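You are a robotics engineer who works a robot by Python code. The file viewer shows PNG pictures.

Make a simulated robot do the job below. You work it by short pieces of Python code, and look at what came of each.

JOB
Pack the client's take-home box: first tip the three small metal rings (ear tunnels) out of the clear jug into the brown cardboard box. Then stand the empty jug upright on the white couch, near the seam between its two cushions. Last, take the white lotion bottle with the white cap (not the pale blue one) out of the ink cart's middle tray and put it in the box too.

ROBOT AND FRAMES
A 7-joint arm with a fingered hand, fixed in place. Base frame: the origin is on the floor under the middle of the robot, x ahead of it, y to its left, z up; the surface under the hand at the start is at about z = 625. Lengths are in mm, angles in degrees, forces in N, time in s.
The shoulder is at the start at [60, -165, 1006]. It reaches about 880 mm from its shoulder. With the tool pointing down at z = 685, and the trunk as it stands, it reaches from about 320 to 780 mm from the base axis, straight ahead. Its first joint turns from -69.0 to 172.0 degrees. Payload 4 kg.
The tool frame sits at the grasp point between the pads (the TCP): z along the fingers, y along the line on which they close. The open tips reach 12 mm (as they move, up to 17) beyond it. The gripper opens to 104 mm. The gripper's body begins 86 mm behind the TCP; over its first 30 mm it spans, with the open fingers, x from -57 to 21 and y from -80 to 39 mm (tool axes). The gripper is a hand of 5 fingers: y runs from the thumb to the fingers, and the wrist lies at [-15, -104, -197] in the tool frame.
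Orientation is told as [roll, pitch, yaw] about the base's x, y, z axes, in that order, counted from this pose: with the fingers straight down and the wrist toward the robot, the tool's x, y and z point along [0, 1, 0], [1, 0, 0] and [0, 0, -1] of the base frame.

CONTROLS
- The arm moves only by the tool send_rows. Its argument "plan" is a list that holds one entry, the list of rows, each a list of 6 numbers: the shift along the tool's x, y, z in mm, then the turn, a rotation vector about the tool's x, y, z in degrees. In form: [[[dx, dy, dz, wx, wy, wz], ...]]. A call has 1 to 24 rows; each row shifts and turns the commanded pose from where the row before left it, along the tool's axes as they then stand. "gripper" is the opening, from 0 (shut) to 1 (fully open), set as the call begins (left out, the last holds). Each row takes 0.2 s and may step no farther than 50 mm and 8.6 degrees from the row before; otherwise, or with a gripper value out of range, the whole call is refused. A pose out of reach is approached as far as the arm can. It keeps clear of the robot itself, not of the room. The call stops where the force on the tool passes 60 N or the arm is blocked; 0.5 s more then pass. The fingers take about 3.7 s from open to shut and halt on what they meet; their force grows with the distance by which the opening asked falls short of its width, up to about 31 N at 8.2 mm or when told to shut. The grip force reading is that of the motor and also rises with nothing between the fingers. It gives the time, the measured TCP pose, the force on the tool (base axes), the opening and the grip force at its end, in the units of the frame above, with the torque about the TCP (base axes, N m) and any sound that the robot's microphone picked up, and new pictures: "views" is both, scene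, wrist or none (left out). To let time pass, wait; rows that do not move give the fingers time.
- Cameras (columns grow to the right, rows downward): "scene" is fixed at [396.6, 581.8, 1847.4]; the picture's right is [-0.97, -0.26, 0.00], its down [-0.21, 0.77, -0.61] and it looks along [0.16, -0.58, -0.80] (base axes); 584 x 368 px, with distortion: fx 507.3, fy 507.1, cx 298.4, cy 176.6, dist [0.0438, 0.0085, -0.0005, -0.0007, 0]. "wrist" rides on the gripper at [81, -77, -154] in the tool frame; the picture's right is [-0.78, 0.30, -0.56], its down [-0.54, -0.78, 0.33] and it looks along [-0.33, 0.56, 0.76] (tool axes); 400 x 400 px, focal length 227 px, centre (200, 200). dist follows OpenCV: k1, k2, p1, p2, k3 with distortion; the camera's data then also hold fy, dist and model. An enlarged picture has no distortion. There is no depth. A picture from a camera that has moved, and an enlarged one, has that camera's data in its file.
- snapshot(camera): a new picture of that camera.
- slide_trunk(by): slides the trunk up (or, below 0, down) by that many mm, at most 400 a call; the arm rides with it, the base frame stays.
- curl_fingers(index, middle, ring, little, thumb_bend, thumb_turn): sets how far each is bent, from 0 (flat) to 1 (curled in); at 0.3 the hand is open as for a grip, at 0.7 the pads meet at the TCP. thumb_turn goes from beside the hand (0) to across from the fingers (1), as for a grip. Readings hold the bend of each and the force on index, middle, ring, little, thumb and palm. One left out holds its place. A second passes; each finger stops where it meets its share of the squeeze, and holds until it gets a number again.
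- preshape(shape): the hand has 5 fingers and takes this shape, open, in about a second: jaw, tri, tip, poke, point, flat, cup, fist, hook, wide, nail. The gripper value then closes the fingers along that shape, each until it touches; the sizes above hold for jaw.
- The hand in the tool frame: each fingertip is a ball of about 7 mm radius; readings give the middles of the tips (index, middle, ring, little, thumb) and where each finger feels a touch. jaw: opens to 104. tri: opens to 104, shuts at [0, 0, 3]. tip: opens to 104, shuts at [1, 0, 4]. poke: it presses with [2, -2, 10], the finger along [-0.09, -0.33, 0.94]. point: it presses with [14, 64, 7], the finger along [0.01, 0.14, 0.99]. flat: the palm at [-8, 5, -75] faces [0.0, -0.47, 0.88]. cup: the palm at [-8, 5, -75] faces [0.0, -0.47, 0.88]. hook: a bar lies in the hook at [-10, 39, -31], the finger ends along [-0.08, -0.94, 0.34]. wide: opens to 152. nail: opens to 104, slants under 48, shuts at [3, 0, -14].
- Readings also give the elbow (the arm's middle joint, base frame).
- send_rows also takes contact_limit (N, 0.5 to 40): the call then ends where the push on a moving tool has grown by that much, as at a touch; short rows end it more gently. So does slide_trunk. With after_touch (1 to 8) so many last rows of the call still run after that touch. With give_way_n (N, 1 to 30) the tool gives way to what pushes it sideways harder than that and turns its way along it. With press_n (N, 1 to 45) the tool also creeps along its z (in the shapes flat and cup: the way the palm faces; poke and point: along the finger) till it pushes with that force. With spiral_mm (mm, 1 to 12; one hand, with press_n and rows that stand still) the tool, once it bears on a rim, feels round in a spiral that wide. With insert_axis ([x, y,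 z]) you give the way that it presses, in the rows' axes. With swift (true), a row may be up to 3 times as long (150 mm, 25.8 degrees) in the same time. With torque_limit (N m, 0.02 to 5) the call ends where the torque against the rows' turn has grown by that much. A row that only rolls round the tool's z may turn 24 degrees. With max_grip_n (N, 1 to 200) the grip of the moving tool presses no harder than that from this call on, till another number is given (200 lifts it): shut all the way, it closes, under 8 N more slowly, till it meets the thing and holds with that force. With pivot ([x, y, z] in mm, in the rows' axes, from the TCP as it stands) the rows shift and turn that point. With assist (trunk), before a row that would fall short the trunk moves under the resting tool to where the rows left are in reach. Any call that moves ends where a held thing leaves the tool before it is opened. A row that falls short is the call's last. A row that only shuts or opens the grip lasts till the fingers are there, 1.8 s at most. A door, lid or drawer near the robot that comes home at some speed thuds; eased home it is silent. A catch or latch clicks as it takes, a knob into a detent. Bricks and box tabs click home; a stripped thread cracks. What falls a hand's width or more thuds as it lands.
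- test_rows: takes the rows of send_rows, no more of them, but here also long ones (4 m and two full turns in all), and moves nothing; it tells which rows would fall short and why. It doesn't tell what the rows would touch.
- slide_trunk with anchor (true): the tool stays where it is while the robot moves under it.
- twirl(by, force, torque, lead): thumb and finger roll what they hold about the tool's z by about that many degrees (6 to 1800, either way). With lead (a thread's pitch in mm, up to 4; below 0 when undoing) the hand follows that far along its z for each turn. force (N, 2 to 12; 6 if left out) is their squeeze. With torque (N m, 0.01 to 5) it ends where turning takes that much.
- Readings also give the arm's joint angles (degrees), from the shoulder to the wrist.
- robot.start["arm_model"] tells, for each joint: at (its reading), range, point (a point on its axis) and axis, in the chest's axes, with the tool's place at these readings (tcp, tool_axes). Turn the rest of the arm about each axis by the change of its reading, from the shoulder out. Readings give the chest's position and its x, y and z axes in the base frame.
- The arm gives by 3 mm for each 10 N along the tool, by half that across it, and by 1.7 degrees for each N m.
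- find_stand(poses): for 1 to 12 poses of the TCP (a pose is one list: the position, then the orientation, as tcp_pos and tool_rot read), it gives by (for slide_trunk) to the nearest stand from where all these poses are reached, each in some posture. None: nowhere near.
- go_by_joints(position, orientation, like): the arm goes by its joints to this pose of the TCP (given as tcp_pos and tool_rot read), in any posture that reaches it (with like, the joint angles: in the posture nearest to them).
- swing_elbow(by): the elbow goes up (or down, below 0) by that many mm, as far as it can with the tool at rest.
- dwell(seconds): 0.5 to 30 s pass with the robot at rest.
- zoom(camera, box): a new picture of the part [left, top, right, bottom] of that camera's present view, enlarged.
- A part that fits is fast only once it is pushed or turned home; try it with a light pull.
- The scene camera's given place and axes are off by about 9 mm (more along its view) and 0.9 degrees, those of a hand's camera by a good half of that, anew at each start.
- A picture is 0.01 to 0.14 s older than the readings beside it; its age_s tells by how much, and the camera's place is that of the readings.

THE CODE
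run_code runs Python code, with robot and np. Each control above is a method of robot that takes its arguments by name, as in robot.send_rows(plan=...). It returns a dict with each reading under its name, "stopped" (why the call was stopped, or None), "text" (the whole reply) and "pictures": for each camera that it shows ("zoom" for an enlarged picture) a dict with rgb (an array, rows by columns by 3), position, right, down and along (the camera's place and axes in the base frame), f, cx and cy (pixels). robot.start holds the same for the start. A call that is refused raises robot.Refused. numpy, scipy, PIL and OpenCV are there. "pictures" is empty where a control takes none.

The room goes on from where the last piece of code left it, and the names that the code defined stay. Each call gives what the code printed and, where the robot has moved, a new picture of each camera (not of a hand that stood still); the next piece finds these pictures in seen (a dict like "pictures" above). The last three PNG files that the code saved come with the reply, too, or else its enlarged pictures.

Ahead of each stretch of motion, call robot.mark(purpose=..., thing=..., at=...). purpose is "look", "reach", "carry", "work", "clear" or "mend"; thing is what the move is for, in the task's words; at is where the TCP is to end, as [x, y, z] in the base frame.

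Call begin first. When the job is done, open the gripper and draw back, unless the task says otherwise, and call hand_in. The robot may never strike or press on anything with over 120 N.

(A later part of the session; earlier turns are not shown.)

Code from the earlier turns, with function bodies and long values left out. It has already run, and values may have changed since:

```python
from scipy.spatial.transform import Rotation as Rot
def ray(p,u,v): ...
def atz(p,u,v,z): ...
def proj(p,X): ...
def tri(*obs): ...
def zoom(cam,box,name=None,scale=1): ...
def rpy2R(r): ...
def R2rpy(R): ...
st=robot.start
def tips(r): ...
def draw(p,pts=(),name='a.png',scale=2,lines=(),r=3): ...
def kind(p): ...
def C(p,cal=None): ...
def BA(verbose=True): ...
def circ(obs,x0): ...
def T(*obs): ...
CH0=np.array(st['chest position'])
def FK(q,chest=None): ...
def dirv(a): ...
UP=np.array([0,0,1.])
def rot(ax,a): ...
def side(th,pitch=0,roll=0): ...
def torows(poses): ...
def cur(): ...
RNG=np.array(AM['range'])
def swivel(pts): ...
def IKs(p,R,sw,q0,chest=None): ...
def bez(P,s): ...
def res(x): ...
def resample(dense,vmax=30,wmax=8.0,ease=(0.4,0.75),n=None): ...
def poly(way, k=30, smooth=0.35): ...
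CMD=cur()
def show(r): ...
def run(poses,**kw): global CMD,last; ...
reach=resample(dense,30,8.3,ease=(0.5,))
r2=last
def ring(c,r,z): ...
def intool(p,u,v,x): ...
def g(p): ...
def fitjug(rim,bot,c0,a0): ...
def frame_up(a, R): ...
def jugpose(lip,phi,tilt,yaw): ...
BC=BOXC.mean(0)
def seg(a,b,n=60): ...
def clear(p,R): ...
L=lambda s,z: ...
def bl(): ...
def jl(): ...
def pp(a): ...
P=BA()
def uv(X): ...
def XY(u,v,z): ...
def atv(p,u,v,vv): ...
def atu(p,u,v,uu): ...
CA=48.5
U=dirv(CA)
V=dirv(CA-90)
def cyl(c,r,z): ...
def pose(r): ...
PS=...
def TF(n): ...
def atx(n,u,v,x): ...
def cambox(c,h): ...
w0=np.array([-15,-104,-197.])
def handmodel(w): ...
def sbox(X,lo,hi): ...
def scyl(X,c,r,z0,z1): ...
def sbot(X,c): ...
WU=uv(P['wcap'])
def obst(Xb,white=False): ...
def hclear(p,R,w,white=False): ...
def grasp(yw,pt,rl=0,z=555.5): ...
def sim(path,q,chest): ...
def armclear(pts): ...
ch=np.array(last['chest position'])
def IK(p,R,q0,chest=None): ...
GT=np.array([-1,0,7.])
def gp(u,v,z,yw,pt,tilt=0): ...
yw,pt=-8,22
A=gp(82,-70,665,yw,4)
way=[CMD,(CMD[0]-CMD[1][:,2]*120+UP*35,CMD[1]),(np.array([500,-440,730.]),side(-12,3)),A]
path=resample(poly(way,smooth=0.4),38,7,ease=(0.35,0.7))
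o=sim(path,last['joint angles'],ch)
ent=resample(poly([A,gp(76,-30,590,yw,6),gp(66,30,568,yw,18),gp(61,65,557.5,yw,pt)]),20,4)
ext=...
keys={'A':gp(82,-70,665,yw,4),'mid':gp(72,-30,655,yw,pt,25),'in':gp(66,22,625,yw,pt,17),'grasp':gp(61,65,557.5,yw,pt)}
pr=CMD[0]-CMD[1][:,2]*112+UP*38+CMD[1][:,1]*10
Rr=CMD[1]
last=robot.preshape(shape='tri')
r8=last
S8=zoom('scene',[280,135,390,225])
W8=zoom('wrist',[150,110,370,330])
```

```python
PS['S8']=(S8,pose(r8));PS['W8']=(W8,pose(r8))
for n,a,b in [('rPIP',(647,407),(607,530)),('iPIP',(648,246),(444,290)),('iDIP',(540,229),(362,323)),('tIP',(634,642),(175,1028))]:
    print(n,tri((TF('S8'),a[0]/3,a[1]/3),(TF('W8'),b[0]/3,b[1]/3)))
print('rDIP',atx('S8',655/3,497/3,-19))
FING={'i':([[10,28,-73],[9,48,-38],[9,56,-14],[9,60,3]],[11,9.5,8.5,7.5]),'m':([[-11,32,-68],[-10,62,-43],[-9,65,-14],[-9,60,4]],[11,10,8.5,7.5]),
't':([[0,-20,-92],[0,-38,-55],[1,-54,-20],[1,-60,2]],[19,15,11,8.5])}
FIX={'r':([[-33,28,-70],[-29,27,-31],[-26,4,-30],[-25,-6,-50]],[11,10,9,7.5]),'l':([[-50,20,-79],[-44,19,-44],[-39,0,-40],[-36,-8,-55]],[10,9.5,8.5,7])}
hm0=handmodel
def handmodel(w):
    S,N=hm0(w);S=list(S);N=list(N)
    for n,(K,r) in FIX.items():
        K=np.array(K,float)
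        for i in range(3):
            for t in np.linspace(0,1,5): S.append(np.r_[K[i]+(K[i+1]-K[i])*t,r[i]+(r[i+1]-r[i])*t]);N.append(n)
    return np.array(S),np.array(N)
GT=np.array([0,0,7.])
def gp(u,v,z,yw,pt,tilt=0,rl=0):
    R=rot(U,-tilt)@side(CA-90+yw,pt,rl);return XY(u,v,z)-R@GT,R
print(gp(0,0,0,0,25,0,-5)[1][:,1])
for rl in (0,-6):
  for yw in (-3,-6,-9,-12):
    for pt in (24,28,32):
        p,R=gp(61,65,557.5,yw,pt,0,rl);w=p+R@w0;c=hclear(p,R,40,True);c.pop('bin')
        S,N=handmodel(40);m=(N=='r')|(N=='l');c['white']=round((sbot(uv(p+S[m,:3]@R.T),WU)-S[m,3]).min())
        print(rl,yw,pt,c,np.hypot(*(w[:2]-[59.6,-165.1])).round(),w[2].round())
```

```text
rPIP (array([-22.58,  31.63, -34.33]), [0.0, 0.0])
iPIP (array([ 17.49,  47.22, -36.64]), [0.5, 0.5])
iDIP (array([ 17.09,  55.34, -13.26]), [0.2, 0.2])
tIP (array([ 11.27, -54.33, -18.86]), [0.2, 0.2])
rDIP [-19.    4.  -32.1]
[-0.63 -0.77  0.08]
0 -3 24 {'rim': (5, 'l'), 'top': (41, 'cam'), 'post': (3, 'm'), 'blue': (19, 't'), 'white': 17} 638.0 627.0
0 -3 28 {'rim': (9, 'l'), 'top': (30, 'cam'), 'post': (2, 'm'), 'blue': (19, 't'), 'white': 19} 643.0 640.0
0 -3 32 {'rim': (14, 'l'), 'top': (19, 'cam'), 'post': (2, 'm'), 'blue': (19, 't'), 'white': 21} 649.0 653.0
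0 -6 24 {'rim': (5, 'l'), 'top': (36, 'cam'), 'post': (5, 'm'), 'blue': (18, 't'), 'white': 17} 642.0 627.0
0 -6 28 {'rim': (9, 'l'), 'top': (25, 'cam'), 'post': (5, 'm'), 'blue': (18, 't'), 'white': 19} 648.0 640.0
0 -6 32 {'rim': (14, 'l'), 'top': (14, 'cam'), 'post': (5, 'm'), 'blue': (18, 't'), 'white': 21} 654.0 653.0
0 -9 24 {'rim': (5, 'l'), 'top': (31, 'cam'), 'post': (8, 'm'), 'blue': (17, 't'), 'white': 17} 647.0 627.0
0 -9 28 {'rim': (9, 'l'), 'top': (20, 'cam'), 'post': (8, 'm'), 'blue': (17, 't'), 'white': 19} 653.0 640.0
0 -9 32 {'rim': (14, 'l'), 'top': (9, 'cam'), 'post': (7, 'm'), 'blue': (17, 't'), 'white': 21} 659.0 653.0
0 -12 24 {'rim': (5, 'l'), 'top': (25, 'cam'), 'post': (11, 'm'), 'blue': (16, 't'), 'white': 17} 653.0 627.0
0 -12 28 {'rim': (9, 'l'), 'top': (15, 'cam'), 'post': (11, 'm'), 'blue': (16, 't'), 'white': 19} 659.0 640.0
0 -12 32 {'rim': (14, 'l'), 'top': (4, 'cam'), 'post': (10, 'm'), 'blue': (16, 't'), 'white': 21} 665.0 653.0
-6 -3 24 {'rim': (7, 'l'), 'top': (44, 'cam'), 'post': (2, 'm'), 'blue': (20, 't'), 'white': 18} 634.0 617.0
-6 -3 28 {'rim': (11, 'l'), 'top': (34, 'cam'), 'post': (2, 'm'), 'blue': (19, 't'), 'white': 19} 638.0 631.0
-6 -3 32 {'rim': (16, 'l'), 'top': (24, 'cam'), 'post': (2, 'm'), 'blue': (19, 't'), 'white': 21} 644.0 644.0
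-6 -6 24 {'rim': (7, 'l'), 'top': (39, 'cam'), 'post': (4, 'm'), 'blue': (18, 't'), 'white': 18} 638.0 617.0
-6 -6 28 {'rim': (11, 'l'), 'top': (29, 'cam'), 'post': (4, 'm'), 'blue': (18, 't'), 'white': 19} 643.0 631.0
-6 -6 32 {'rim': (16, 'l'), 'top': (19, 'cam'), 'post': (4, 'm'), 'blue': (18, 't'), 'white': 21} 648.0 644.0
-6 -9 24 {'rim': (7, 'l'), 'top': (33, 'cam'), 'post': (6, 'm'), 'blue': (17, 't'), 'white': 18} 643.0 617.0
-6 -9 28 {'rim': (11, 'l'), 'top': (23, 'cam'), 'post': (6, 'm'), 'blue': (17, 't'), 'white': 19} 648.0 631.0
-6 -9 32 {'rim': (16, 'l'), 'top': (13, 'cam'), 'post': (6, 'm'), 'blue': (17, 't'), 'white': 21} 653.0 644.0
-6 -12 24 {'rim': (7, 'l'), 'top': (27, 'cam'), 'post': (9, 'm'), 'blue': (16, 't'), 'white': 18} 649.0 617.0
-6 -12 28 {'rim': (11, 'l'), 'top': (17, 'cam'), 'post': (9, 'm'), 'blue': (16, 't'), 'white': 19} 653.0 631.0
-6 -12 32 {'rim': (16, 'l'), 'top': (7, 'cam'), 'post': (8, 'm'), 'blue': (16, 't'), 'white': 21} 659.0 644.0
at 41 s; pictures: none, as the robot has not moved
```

```python
yw,pt,rl=-7,28,-2
def G(u,v,z,tilt=0): return gp(u,v,z,yw,pt,tilt,rl)
pgb,Rgb=G(61,65,557.5)
for up in (280,230,200,180):
    way=[CMD,(pgb-V*200+UP*up,Rgb),(pgb-V*50+UP*up,Rgb),(pgb-V*20+UP*up,Rgb),(pgb+UP*up,Rgb)]
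    print(up,np.linalg.norm(pgb+UP*up+Rgb@w0-[59.6,-165.1,1009]).round(1),robot.test_rows(plan=[torows(way)])['text'].split('\n')[0][:140])
prof=[(24.4,z) for z in np.arange(427,533,3.5)]+[(19,538),(13.4,545),(13.4,556),(13.4,567.5),(0,567.5),(16,427),(8,427),(0,427)]
BP=(np.array([XY(61,65,z)+dirv(a)*r for r,z in prof for a in np.arange(0,360,15)+3.5])-pgb)@Rgb
def bclear(p,R): return {k:round(float(v.min())) for k,v in obst(p+BP@R.T).items()}
for k in [(61,65,590,0),(61,65,600,0),(64,42,604,4),(64,38,606,8),(66,25,620,14),(66,20,625,18),(68,5,635,24),(68,0,635,28),(70,-15,645,28),(72,-30,660,28),(74,-50,678,26),(76,-80,700,20)]:
    p,R=G(*k);print(k,hclear(p,R,27),bclear(p,R),np.hypot(*((p+R@w0)[:2]-[59.6,-165.1])).round(),(p+R@w0)[2].round())
BT=BC-dirv(26.3)*35;print(BT)
for cz in (900,960,1006):
  for th in (-30,-15,0,15,30):
    R=side(th,pt,rl);p=np.r_[BT[:2],634]-R@GT;ok=[]
    q=np.array([-40,60,-20,130,140,105,-20.])
    for sw in range(20,121,10):
        q,pts,c=IKs(p,R,sw,q,np.array([1,-3,cz]))
        if c<1: ok.append((round(float(np.minimum(q-RNG[:,0],RNG[:,1]-q).min())),sw,q.round().tolist()))
    print(cz,th,max(ok) if ok else None)
```

```text
280 654.1 every row is in reach
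230 663.0 would fall short: row 4 (row 4: the arm is stretched; short by 3.0 mm and 0.0 degrees; the last pose is in reach with the trunk moved by -50
200 670.1 would fall short: row 4 (row 4: the arm is stretched; short by 11.0 mm and 0.0 degrees; the last pose is in reach with the trunk moved by -5
180 675.5 would fall short: row 4 (row 4: the arm is stretched; short by 16.0 mm and 0.0 degrees; the last pose is in reach with the trunk moved by -1
(61, 65, 590, 0) {'rim': (42, 'l'), 'top': (20, 'palm'), 'post': (8, 'm'), 'blue': (35, 't'), 'bin': (70, 'i')} {'rim': 30, 'top': 74, 'post': 38, 'blue': 32, 'bin': 57} 648.0 669.0
(61, 65, 600, 0) {'rim': (52, 'l'), 'top': (12, 'palm'), 'post': (8, 'm'), 'blue': (42, 't'), 'bin': (70, 'i')} {'rim': 30, 'top': 64, 'post': 38, 'blue': 32, 'bin': 57} 648.0 679.0
(64, 42, 604, 4) {'rim': (55, 'l'), 'top': (29, 'i'), 'post': (18, 'm'), 'blue': (48, 't'), 'bin': (93, 'i')} {'rim': 16, 'top': 59, 'post': 38, 'blue': 28, 'bin': 71} 619.0 671.0
(64, 38, 606, 8) {'rim': (54, 'l'), 'top': (33, 'i'), 'post': (20, 'm'), 'blue': (50, 't'), 'bin': (98, 'i')} {'rim': 18, 'top': 56, 'post': 38, 'blue': 28, 'bin': 66} 611.0 660.0
(66, 25, 620, 14) {'rim': (65, 'l'), 'top': (29, 'i'), 'post': (26, 'm'), 'blue': (64, 't'), 'bin': (112, 't')} {'rim': 16, 'top': 41, 'post': 40, 'blue': 26, 'bin': 66} 594.0 655.0
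(66, 20, 625, 18) {'rim': (67, 'l'), 'top': (28, 'i'), 'post': (28, 'm'), 'blue': (69, 't'), 'bin': (118, 't')} {'rim': 19, 'top': 35, 'post': 40, 'blue': 26, 'bin': 62} 587.0 646.0
(68, 5, 635, 24) {'rim': (76, 'l'), 'top': (22, 'i'), 'post': (39, 'm'), 'blue': (82, 't'), 'bin': (135, 't')} {'rim': 19, 'top': 24, 'post': 42, 'blue': 24, 'bin': 66} 570.0 636.0
(68, 0, 635, 28) {'rim': (74, 'l'), 'top': (23, 'i'), 'post': (42, 'm'), 'blue': (85, 't'), 'bin': (140, 't')} {'rim': 22, 'top': 24, 'post': 42, 'blue': 24, 'bin': 63} 566.0 623.0
(70, -15, 645, 28) {'rim': (92, 'l'), 'top': (20, 'i'), 'post': (53, 'i'), 'blue': (99, 't'), 'bin': (157, 't')} {'rim': 13, 'top': 18, 'post': 44, 'blue': 23, 'bin': 78} 551.0 633.0
(72, -30, 660, 28) {'rim': (113, 'l'), 'top': (26, 't'), 'post': (64, 'i'), 'blue': (118, 't'), 'bin': (175, 'm')} {'rim': 10, 'top': 22, 'post': 46, 'blue': 29, 'bin': 93} 536.0 648.0
(74, -50, 678, 26) {'rim': (142, 'l'), 'top': (44, 't'), 'post': (81, 'i'), 'blue': (143, 't'), 'bin': (200, 'm')} {'rim': 29, 'top': 22, 'post': 49, 'blue': 46, 'bin': 117} 515.0 673.0
(76, -80, 700, 20) {'rim': (178, 'm'), 'top': (73, 't'), 'post': (107, 'i'), 'blue': (177, 't'), 'bin': (236, 't')} {'rim': 62, 'top': 45, 'post': 70, 'blue': 77, 'bin': 158} 486.0 715.0
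[ 234.24 -441.64  568.  ]
900 -30 (-5, 100, [-69.0, 52.0, 14.0, 149.0, 147.0, 101.0, 1.0])
900 -15 (-3, 80, [-66.0, 13.0, 32.0, 147.0, 148.0, 51.0, -32.0])
900 0 (-7, 90, [-73.0, 11.0, 42.0, 142.0, 159.0, 26.0, -38.0])
900 15 (-14, 100, [-80.0, 18.0, 47.0, 134.0, 155.0, 7.0, -28.0])
900 30 (19, 50, [-42.0, 1.0, 71.0, 125.0, 91.0, -55.0, 19.0])
960 -30 (5, 120, [-58.0, 69.0, -8.0, 139.0, 151.0, 109.0, 21.0])
960 -15 (7, 70, [-59.0, 3.0, 29.0, 137.0, 141.0, 40.0, -34.0])
960 0 (4, 80, [-62.0, 4.0, 38.0, 133.0, 160.0, 18.0, -50.0])
960 15 (18, 60, [-48.0, -5.0, 56.0, 126.0, 78.0, -30.0, 25.0])
960 30 (22, 50, [-40.0, -1.0, 66.0, 118.0, 93.0, -52.0, 7.0])
1006 -30 (13, 110, [-52.0, 58.0, -13.0, 131.0, 143.0, 102.0, 16.0])
1006 -15 (14, 60, [-52.0, -5.0, 30.0, 129.0, 137.0, 30.0, -38.0])
1006 0 (7, 80, [-59.0, 4.0, 34.0, 125.0, 143.0, 15.0, -36.0])
1006 15 (17, 60, [-46.0, -6.0, 53.0, 119.0, 86.0, -27.0, 12.0])
1006 30 (21, 60, [-45.0, 2.0, 57.0, 111.0, 102.0, -42.0, -3.0])
at 41 s; pictures: scene, wrist
```

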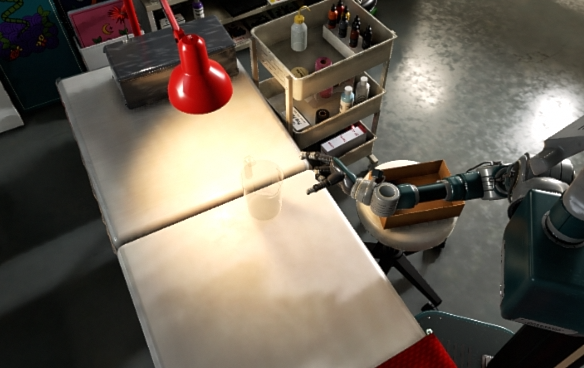

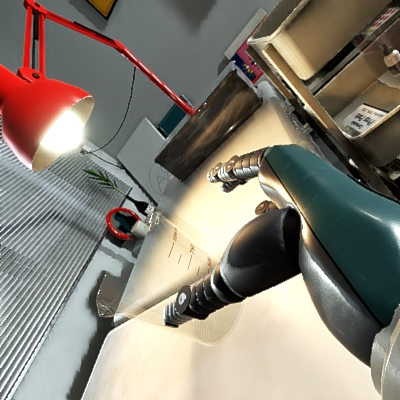

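```python
ch=np.array(last['chest position'])
for tl in (14,8,3):
    A=G(74,-42,735,tl)
    way=[CMD,(np.array([505,-420,752.]),side(-5,8)),A]
    path=resample(poly(way,smooth=0.5),38,7,ease=(0.35,0.7));o=sim(path,last['joint angles'],ch);q,pts=o[-1]
    print(tl,len(path),q.round(),round(swivel(pts)),min(min(v[0] for v in hclear(p,R,60).values()) for p,R in path))
    def rep(n,q,pts): print('   ',n,q.round(),pts[3].round(),round(swivel(pts)),armclear(pts)[0])
    c=ch-UP*135;q,pts=IK(*G(74,-42,600,tl),q,c);rep('ride',q,pts)
    for q,pts in sim(resample(poly([G(74,-42,600,tl),G(65,40,598,3)]),20),q,c)[::2]: rep('in',q,pts)
    for dz in np.linspace(0,104,8): q,pts=IK(*G(65,40,598,3),q,c-UP*dz)
    rep('anchor',q,pts);c=c-UP*104
    q,pts=sim(resample(poly([G(65,40,598,3),G(61,65,595)]),5),q,c)[-1];rep('over',q,pts)
    q,pts=IK(*G(61,65,557.5),q,c-UP*37.5);rep('grasp',q,pts)
```

```text
14 18 [  6.  52.   7.  65. 151.  62. -10.] 58 33
    ride [  6.  52.   7.  65. 151.  62. -10.] [ 100. -436.  672.] 58 22
    in [  6.  52.   7.  65. 151.  62. -10.] [ 100. -436.  672.] 58 22
    in [ 14.  53.   4.  58. 152.  59. -14.] [ 125. -437.  680.] 55 33
    in [ 30.  52.  -3.  42. 153.  52. -21.] [ 179. -434.  702.] 49 56
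    in [ 44.  51.  -7.  26. 149.  46. -24.] [ 222. -427.  730.] 43 78
    anchor [ 41.  56.  -2.  44. 159.  57. -40.] [ 198. -447.  640.] 41 23
    over [ 60.  53.  -9.  23. 152.  48. -41.] [ 246. -436.  683.] 33 54
    grasp [ 60.  53.  -9.  23. 152.  48. -41.] [ 246. -436.  646.] 33 17
8 18 [  7.  55.   6.  66. 158.  64. -17.] 59 33
    ride [  7.  55.   6.  66. 158.  64. -17.] [ 100. -444.  683.] 59 39
    in [  7.  55.   6.  66. 158.  64. -17.] [ 100. -444.  683.] 59 39
    in [ 14.  55.   2.  59. 158.  61. -20.] [ 125. -443.  688.] 57 45
    in [ 30.  53.  -4.  42. 155.  53. -23.] [ 179. -436.  706.] 50 61
    in [ 44.  51.  -9.  26. 150.  46. -23.] [ 222. -428.  731.] 44 79
    anchor [ 41.  57.  -4.  44. 160.  58. -39.] [ 196. -449.  642.] 43 24
    over [ 60.  53. -11.  23. 153.  49. -41.] [ 246. -436.  684.] 34 55
    grasp [ 60.  53. -11.  23. 153.  49. -41.] [ 246. -436.  646.] 34 17
3 18 [  8.  56.   5.  67. 164.  66. -24.] 60 33
    ride [  8.  56.   5.  67. 164.  66. -24.] [ 103. -449.  691.] 60 53
    in [  8.  56.   5.  67. 164.  66. -24.] [ 103. -449.  691.] 60 53
    in [ 15.  56.   2.  59. 162.  63. -24.] [ 128. -446.  694.] 57 55
    in [ 31.  53.  -5.  42. 157.  54. -25.] [ 180. -437.  709.] 51 65
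    in [ 44.  51. -10.  26. 151.  46. -23.] [ 221. -428.  731.] 45 79
    anchor [ 41.  57.  -5.  44. 161.  58. -39.] [ 195. -450.  643.] 44 25
    over [ 60.  54. -11.  23. 154.  49. -41.] [ 245. -437.  684.] 35 55
    grasp [ 60.  54. -11.  23. 154.  49. -41.] [ 245. -437.  647.] 35 17
at 41 s; pictures: none, as the robot has not moved
```

```python
tl=8;A=G(74,-42,735,tl)
way=[CMD,(np.array([505,-420,752.]),side(-5,8)),A]
path=resample(poly(way,smooth=0.5),38,7,ease=(0.35,0.7))
txt=robot.test_rows(plan=[torows(path)])['text'];print(txt)
def apts(): return FK(last['joint angles'],np.array(last['chest position']))[2]
def trunk(by,**kw):
    global last,CMD
    z0=last['trunk travel left (down, up)'][0]
    last=robot.slide_trunk(by=float(by),**kw);show(last)
    print('trunk',z0,last['trunk travel left (down, up)'])
    if not kw.get('anchor'): CMD=(CMD[0]+UP*by,CMD[1])
    print('err',(cur()[0]-CMD[0]).round(1),np.degrees(Rot.from_matrix(cur()[1]@CMD[1].T).magnitude()).round(2),'arm',armclear(apts()),'swivel',swivel(apts()).round())
if txt.startswith('every'):
    run(path,gripper=0.39)
    print(swivel(apts()),armclear(apts()-UP*135),last['fingertips'])
    if armclear(apts()-UP*135)[0]>22: trunk(-135)
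r9=last
def cartlines(): return [ring(P[n],r,z) for n in('wcap','bcap') for r,z in ((13.3,567.5),(24.3,531))]+[[XY(300,0,524),XY(0,0,524),XY(0,300,524)],[XY(0,22,524),XY(0,22,675)],[XY(0,42,524),XY(0,42,675)],[XY(20,6,675),XY(300,6,675)]]
S9=zoom('scene',[325,65,445,175]);draw(C(S9),tips(last),'a.png',3)
W9=zoom('wrist',[70,110,270,310]);draw(C(W9),tips(last),'b.png',3,lines=cartlines())
```

```text
every row is in reach
fingertips at the last pose, as now bent (base frame): [[398.0, -839.0, 744.0], [393.0, -836.0, 726.0], [407.0, -749.0, 729.0], [401.0, -742.0, 719.0], [484.0, -755.0, 736.0]]
stopped None; time_s 44.7; tcp_pos [439.7, -794.1, 735.3]; tool_rot [69.9, -0.5, -137.7]; ft_force [-0.6, 0.7, -0.3]; moment [0.02, 0.01, 0.0]; gripper_width 40.3; finger_force 0.0; finger forces [0.0, 0.1, 0.0, 0.0, 0.0, 0.0]; joint angles [9.5, 43.7, 21.7, 67.7, 147.1, 59.3, -29.6]; elbow [115.1, -406.7, 776.6]; chest position [1.2, -4.7, 1009.4]; []
err [ 1.3 -0.9 -2.1] 0.41
38.212685070392034 (14, 231) [[9.5, 27.4, 4.1], [-8.8, 26.8, 4.0], [-25.4, -6.9, -55.4], [-37.0, -7.8, -62.2], [0.4, -29.6, 3.5]]
at 45 s; pictures: scene, wrist, a.png, b.png
```

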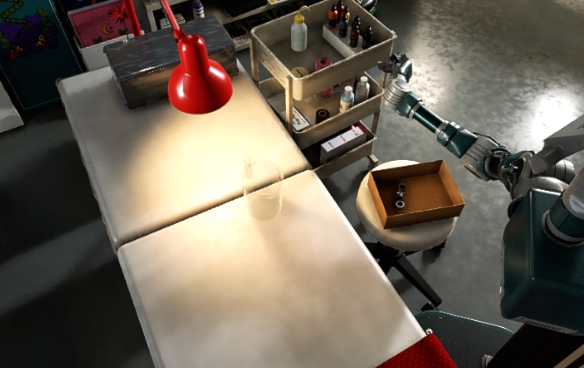

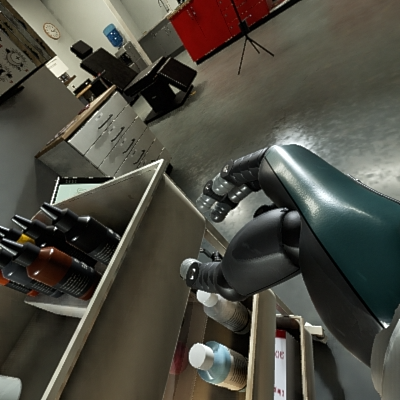

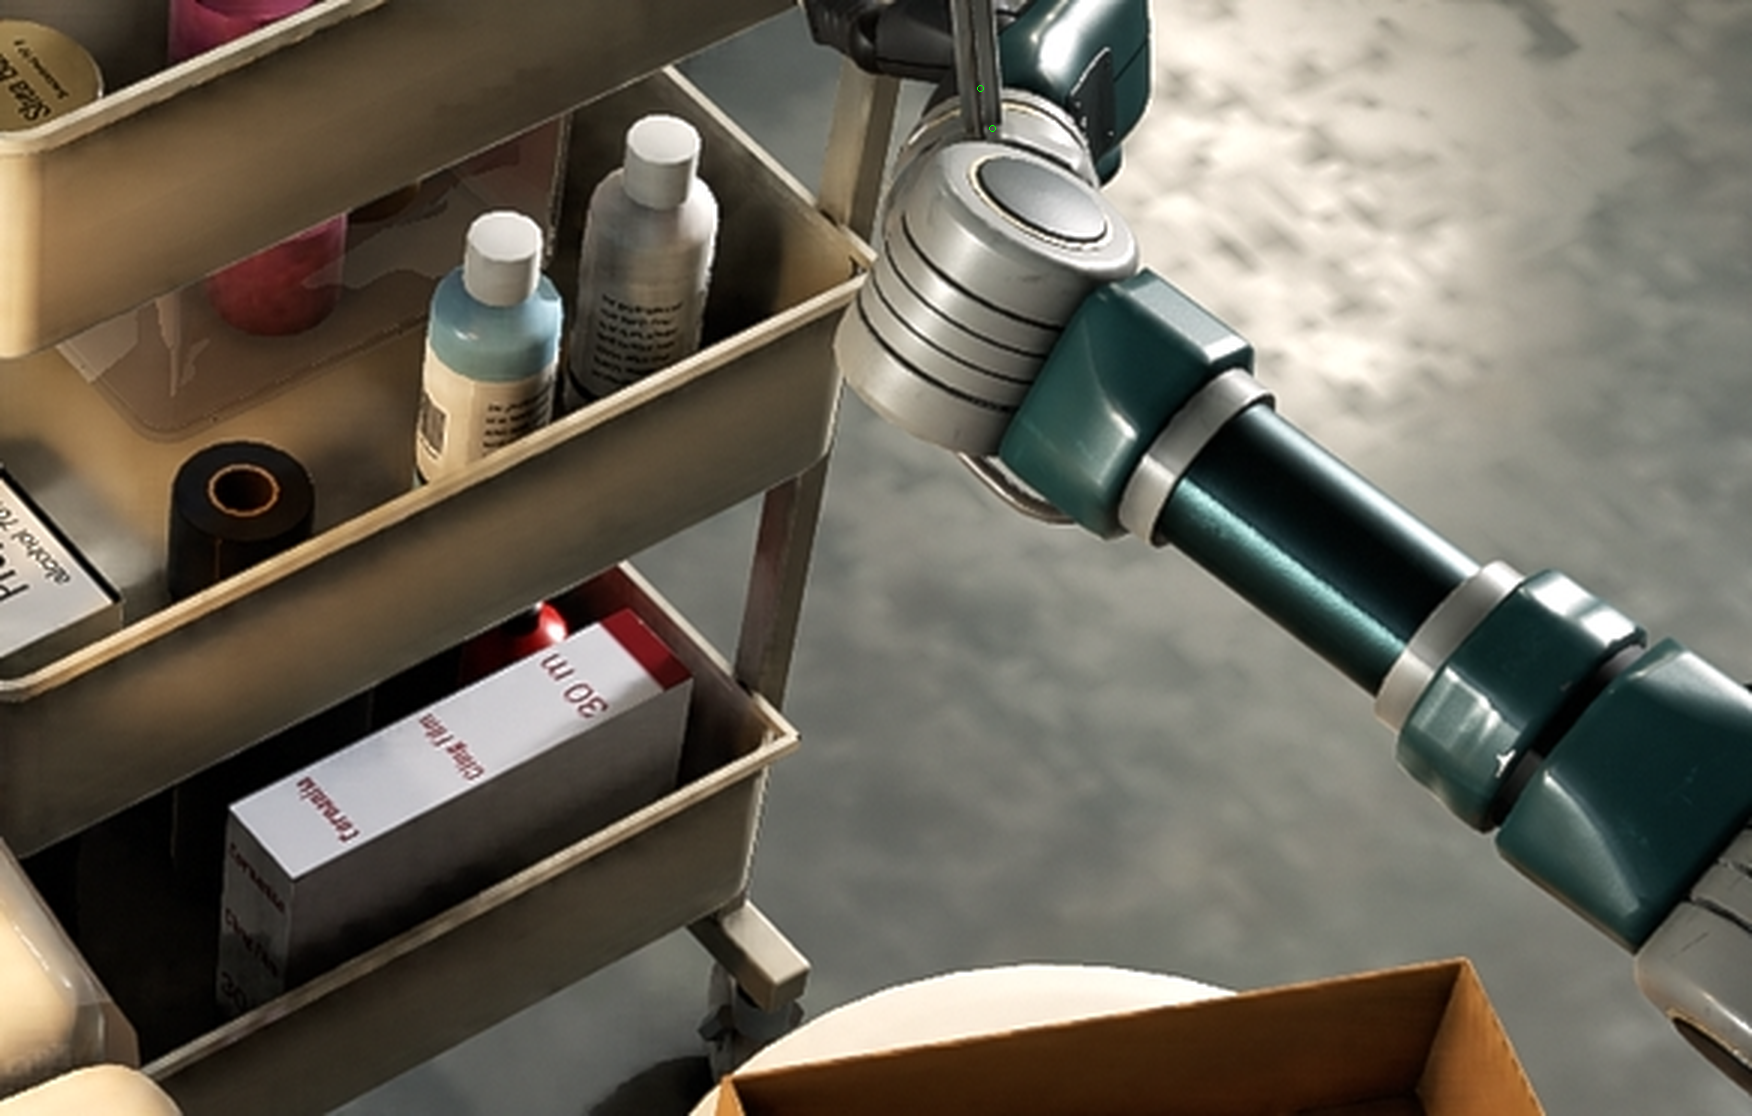

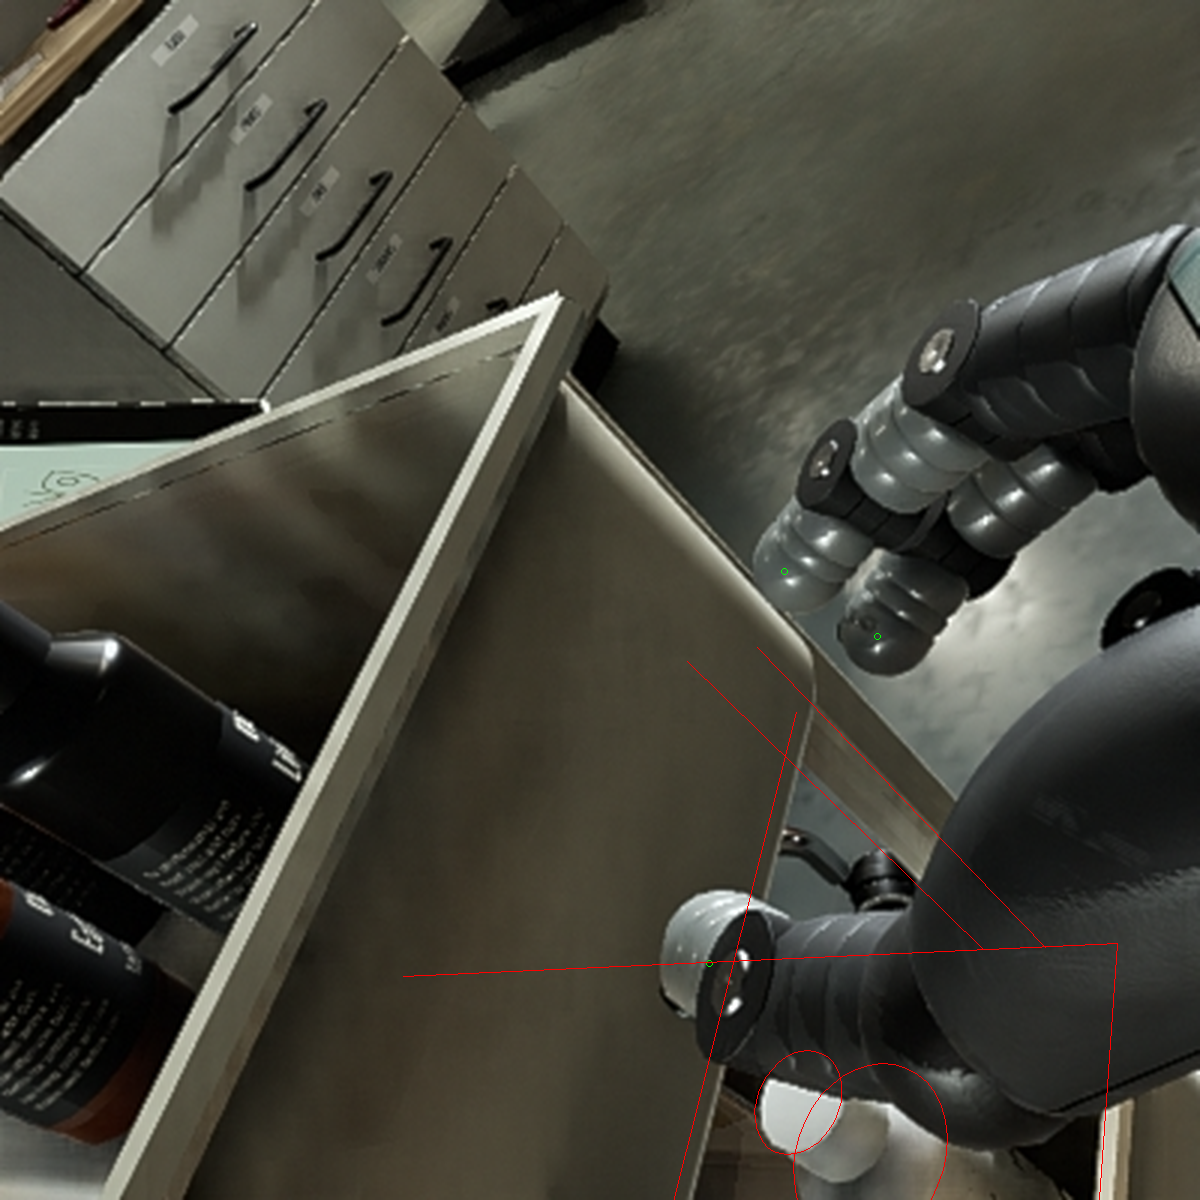

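```python
S9h=zoom('scene',[355,35,445,105]);W9b=zoom('wrist',[165,270,295,400])
PS['S9']=(S9h,pose(r9));PS['W9']=(W9,pose(r9))
print('iPIP',atx('W9',935/3,348/3,17.5),'iDIP',atx('W9',822/3,460/3,17),'tIP',atx('W9',735/3,983/3,11))
t,R=cur();S,N=handmodel(40)
draw(C(S9h),tips(last),'a.png',3,lines=[t+S[N==n,:3]@R.T for n in 'imt'])
draw(C(W9b),(),'b.png',3,lines=cartlines())
print(S[N=='i'][::5],S[N=='m'][::5],S[N=='t'][::5])
```

```text
iPIP [ 17.5  44.5 -33.7] iDIP [ 17.   36.3 -11.2] tIP [ 11.  -38.9 -24.3]
[[ 10.    28.   -73.    11.  ]
 [  9.    32.37 -32.93   9.5 ]
 [  9.    30.12  -7.73   8.5 ]] [[-11.    32.   -68.    11.  ]
 [-10.    48.65 -32.67  10.  ]
 [ -9.    39.13  -5.12   8.5 ]] [[  0.   -20.   -92.    19.  ]
 [  0.   -29.81 -51.15  15.  ]
 [  1.   -35.92 -14.68  11.  ]]
at 45 s; pictures: a.png, b.png
```

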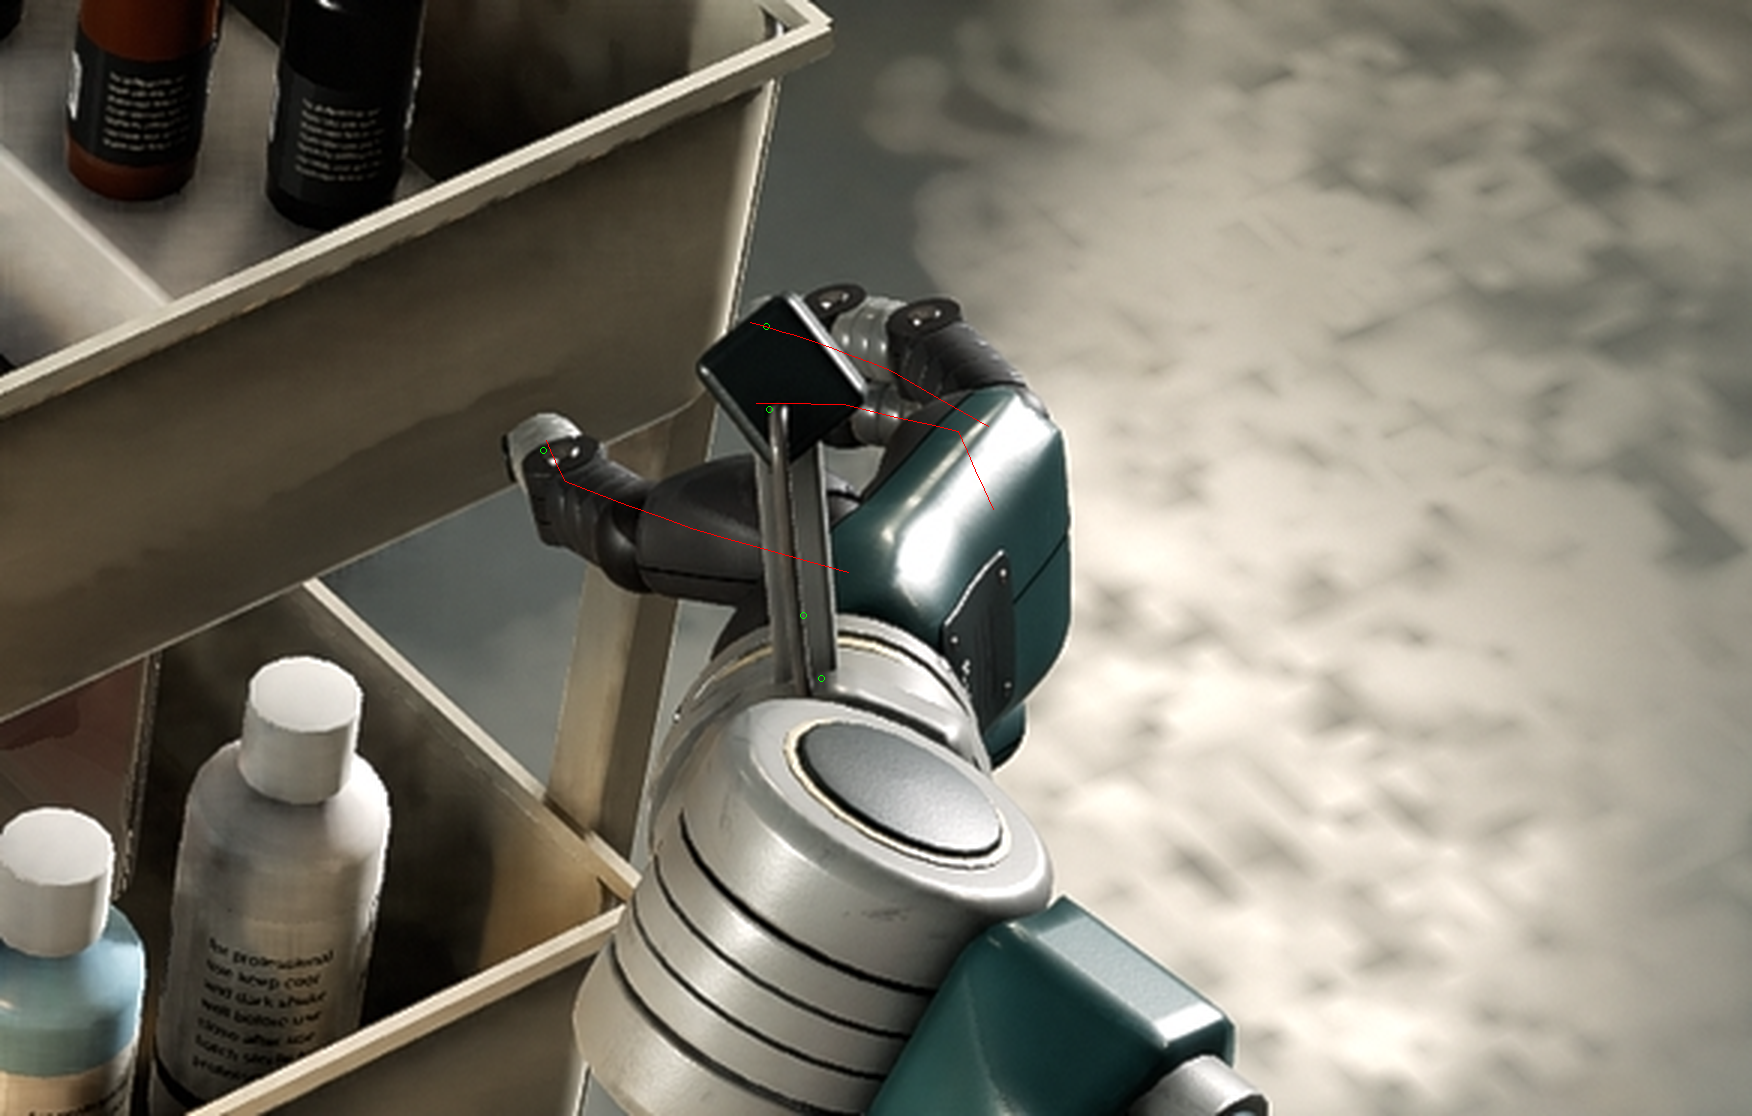

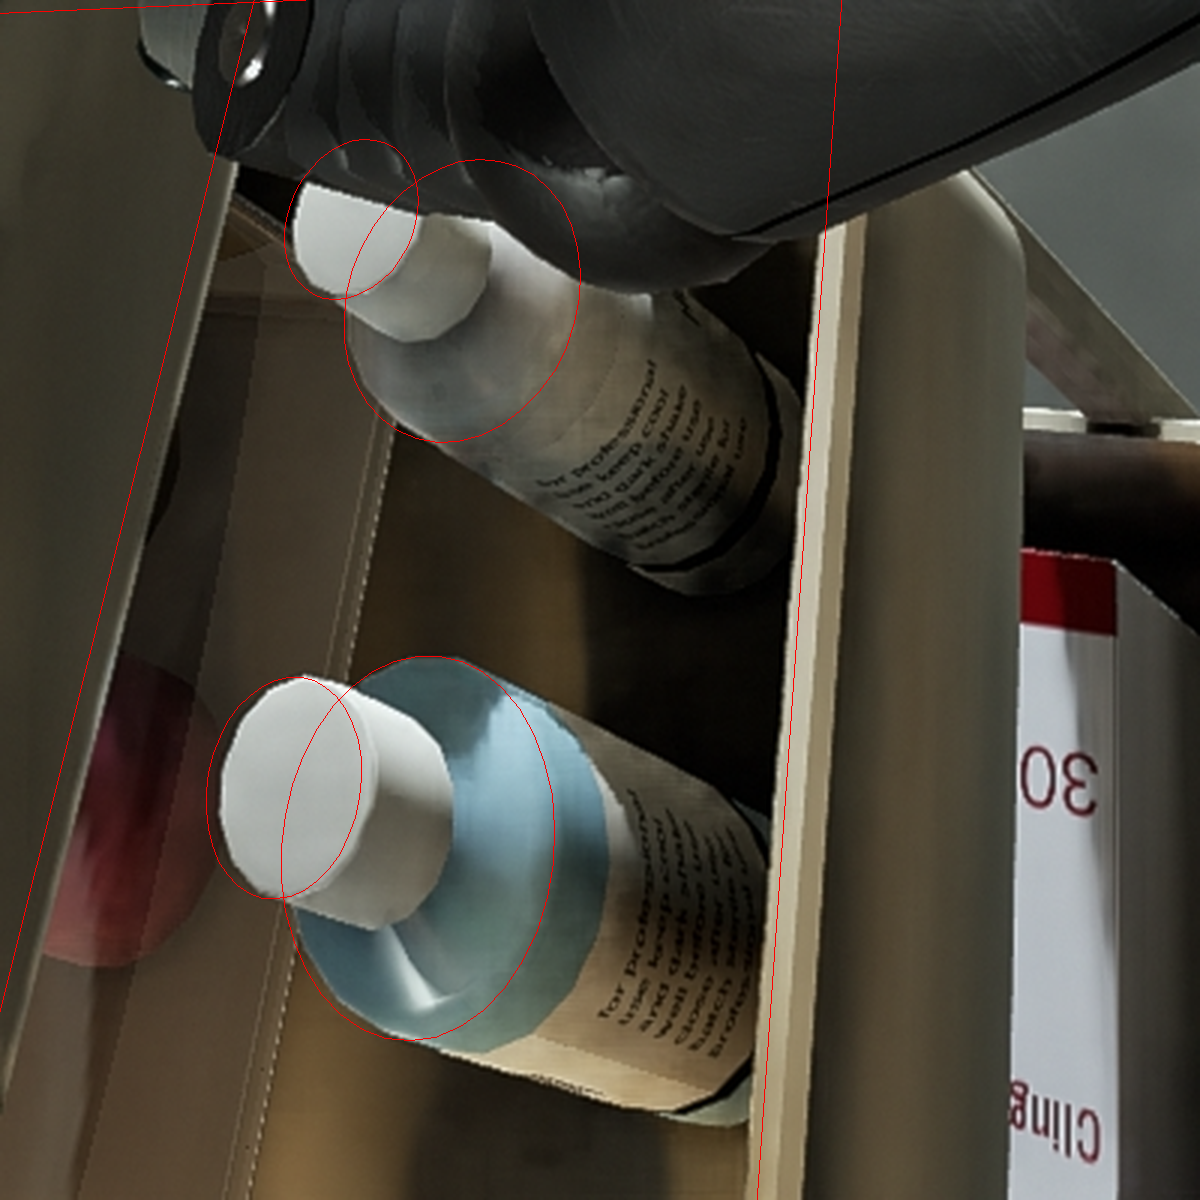

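```python
print('mid phal',atx('W9',1020/3,500/3,-9.5),'ends',atx('W9',1075/3,470/3,-9.5),atx('W9',975/3,530/3,-9.5),'PIP low',atx('W9',1125/3,490/3,-18))
print('post',atv(W9,880,775,22),atu(W9,880,775,0),atv(W9,880,850,42),atv(W9,880,715,22),atu(S9h,635,600,0),atu(S9h,575,600,0),atv(S9h,682,600,22))
def handmodel(w):
    k=(40-w)/2
    F={'i':([[10,27,-71],[9,44.5-.3*k,-34],[9,36.5-.8*k,-11],[9,27-k,4]],[11,9.5,8.5,7.3]),'m':([[-11,31,-69],[-10,55-.45*k,-36],[-9,41-.8*k,-10],[-9,27-k,4]],[11,10,8.5,7.3]),
    't':([[0,-20,-92],[0,-33+.3*k,-55],[1,-39+.7*k,-23],[1,-29.5+k,3]],[19,15,11,8.5])};F.update(FIX)
    S=[];N=[]
    for n,(K,r) in F.items():
        K=np.array(K,float)
        for i in range(3):
            for t in np.linspace(0,1,6): S.append(np.r_[K[i]+(K[i+1]-K[i])*t,r[i]+(r[i+1]-r[i])*t]);N.append(n)
    S0_,N0_=hm0(40);m=np.isin(N0_,['palm','wrist','cam'])
    return np.vstack([S,S0_[m]]),np.r_[N,N0_[m]]
GT=np.array([0,-0.5,5.])
for yw_,pt_,rl_ in [(-7,28,-2),(-9,27,-3),(-10,27,-3),(-11,26,-4),(-12,26,-4)]:
    p,R=gp(64,64.5,557,yw_,pt_,0,rl_);w=p+R@w0
    print(yw_,pt_,rl_,hclear(p,R,40,True),hclear(*gp(61,64.5,557,yw_,pt_,0,rl_),26)['post'],np.hypot(*(w[:2]-apts()[1][:2])).round(1),w[2].round())
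print(apts()[5],cur()[0]+cur()[1]@w0,apts()[1])
```

```text
mid phal [ -9.5  42.6 -22.2] ends [ -9.5  43.1 -33.1] [ -9.5  41.  -13. ] PIP low [-18.   45.1 -34. ]
post [ -0.1  22.  619.6] [  0.   21.9 619.7] [  0.2  42.  585.2] [-14.5  22.  624.6] [  0.   25.  596.4] [ -0.   43.9 582.6] [-12.2  22.  592.8]
-7 28 -2 {'rim': (8, 'l'), 'top': (24, 'cam'), 'post': (2, 'm'), 'blue': (13, 't'), 'bin': (71, 't'), 'white': (4, 'i')} (2, 'm') 647.7 635.0
-9 27 -3 {'rim': (8, 'l'), 'top': (23, 'cam'), 'post': (4, 'm'), 'blue': (12, 't'), 'bin': (70, 't'), 'white': (3, 'i')} (4, 'm') 649.0 631.0
-10 27 -3 {'rim': (8, 'l'), 'top': (21, 'cam'), 'post': (5, 'm'), 'blue': (11, 't'), 'bin': (70, 't'), 'white': (3, 'i')} (5, 'm') 650.9 631.0
-11 26 -4 {'rim': (7, 'l'), 'top': (22, 'cam'), 'post': (6, 'm'), 'blue': (11, 't'), 'bin': (70, 't'), 'white': (3, 'i')} (6, 'm') 650.7 626.0
-12 26 -4 {'rim': (7, 'l'), 'top': (20, 'cam'), 'post': (7, 'm'), 'blue': (10, 't'), 'bin': (69, 't'), 'white': (3, 'i')} (7, 'm') 652.7 626.0
[ 385.4  -580.99  792.05] [ 388.99 -583.15  788.  ] [  58.5  -166.9  1009.29]
at 45 s; pictures: none, as the robot has not moved
```

```python
yw,pt,rl=-9,27,-3
robot.mark(purpose='reach',thing='white lotion bottle',at=list(map(float,G(61,64.5,557)[0])))
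last=robot.swing_elbow(by=38);show(last);print((cur()[0]-CMD[0]).round(1),armclear(apts()-UP*135))
if armclear(apts()-UP*135)[0]>22 and not last['stopped']:
    trunk(-135)
    path=resample(poly([CMD,G(66,40,598,2)]),20,3)
    print([min(v[0] for v in hclear(p,R,40,True).values()) for p,R in path])
    txt=robot.test_rows(plan=[torows(path)])['text'];print(txt)
    if txt.startswith('every') and not last['stopped'] and np.linalg.norm(cur()[0]-CMD[0])<6:
        run(path);print(armclear(apts()),swivel(apts()),uv(cur()[0]+cur()[1]@GT))
r10=last
S10=zoom('scene',[325,55,445,165]);draw(C(S10),tips(last),'a.png',3)
W10=zoom('wrist',[110,130,270,290]);draw(C(W10),tips(last),'b.png',3,lines=cartlines())
```

```text
stopped None; time_s 45.6; tcp_pos [439.5, -793.9, 735.1]; tool_rot [70.0, -0.6, -138.0]; ft_force [0.2, 0.6, -0.7]; moment [-0.01, 0.03, -0.06]; gripper_width 40.3; finger_force 0.1; finger forces [0.1, 0.1, 0.0, 0.1, 0.0, 0.0]; joint angles [5.3, 54.3, 7.6, 67.7, 158.1, 64.8, -17.7]; elbow [99.4, -445.8, 815.8]; chest position [1.1, -4.9, 1009.0]; []
[ 1.1 -0.7 -2.3] (39, 230)
stopped None; time_s 47.8; tcp_pos [438.2, -793.9, 601.3]; tool_rot [69.9, -0.5, -137.9]; ft_force [0.0, -0.8, -0.6]; moment [0.03, 0.01, 0.02]; gripper_width 40.3; finger_force 0.0; finger forces [0.0, 0.0, 0.1, 0.1, 0.0, 0.1]; joint angles [5.2, 54.8, 7.2, 67.8, 158.7, 64.8, -17.5]; elbow [95.4, -443.8, 683.9]; chest position [0.3, -4.2, 873.2]; []
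trunk -504.0 [-369.0, 541.0]
err [-0.2 -0.7 -1.1] 0.44 arm (40, 231) swivel 59.0
[73, 66, 54, 41, 29, 20, 16]
every row is in reach
fingertips at the last pose, as now bent (base frame): [[480.0, -878.0, 606.0], [475.0, -873.0, 590.0], [462.0, -805.0, 599.0], [455.0, -796.0, 591.0], [519.0, -838.0, 597.0]]
stopped None; time_s 50.1; tcp_pos [495.9, -856.5, 598.5]; tool_rot [65.1, -2.2, -139.1]; ft_force [0.1, -0.6, -0.3]; moment [0.02, -0.01, -0.01]; gripper_width 40.3; finger_force 0.1; finger forces [0.1, 0.0, 0.0, 0.1, 0.1, 0.0]; joint angles [43.8, 47.6, 4.7, 26.0, 137.3, 45.8, -25.6]; elbow [232.7, -417.5, 722.7]; chest position [3.0, -3.8, 872.7]; []
err [ 0.3 -1.2 -1.6] 0.28
(73, 230) 29.96384483569442 [ 65.26  41.02 596.38]
at 50 s; pictures: scene, wrist, a.png, b.png
```

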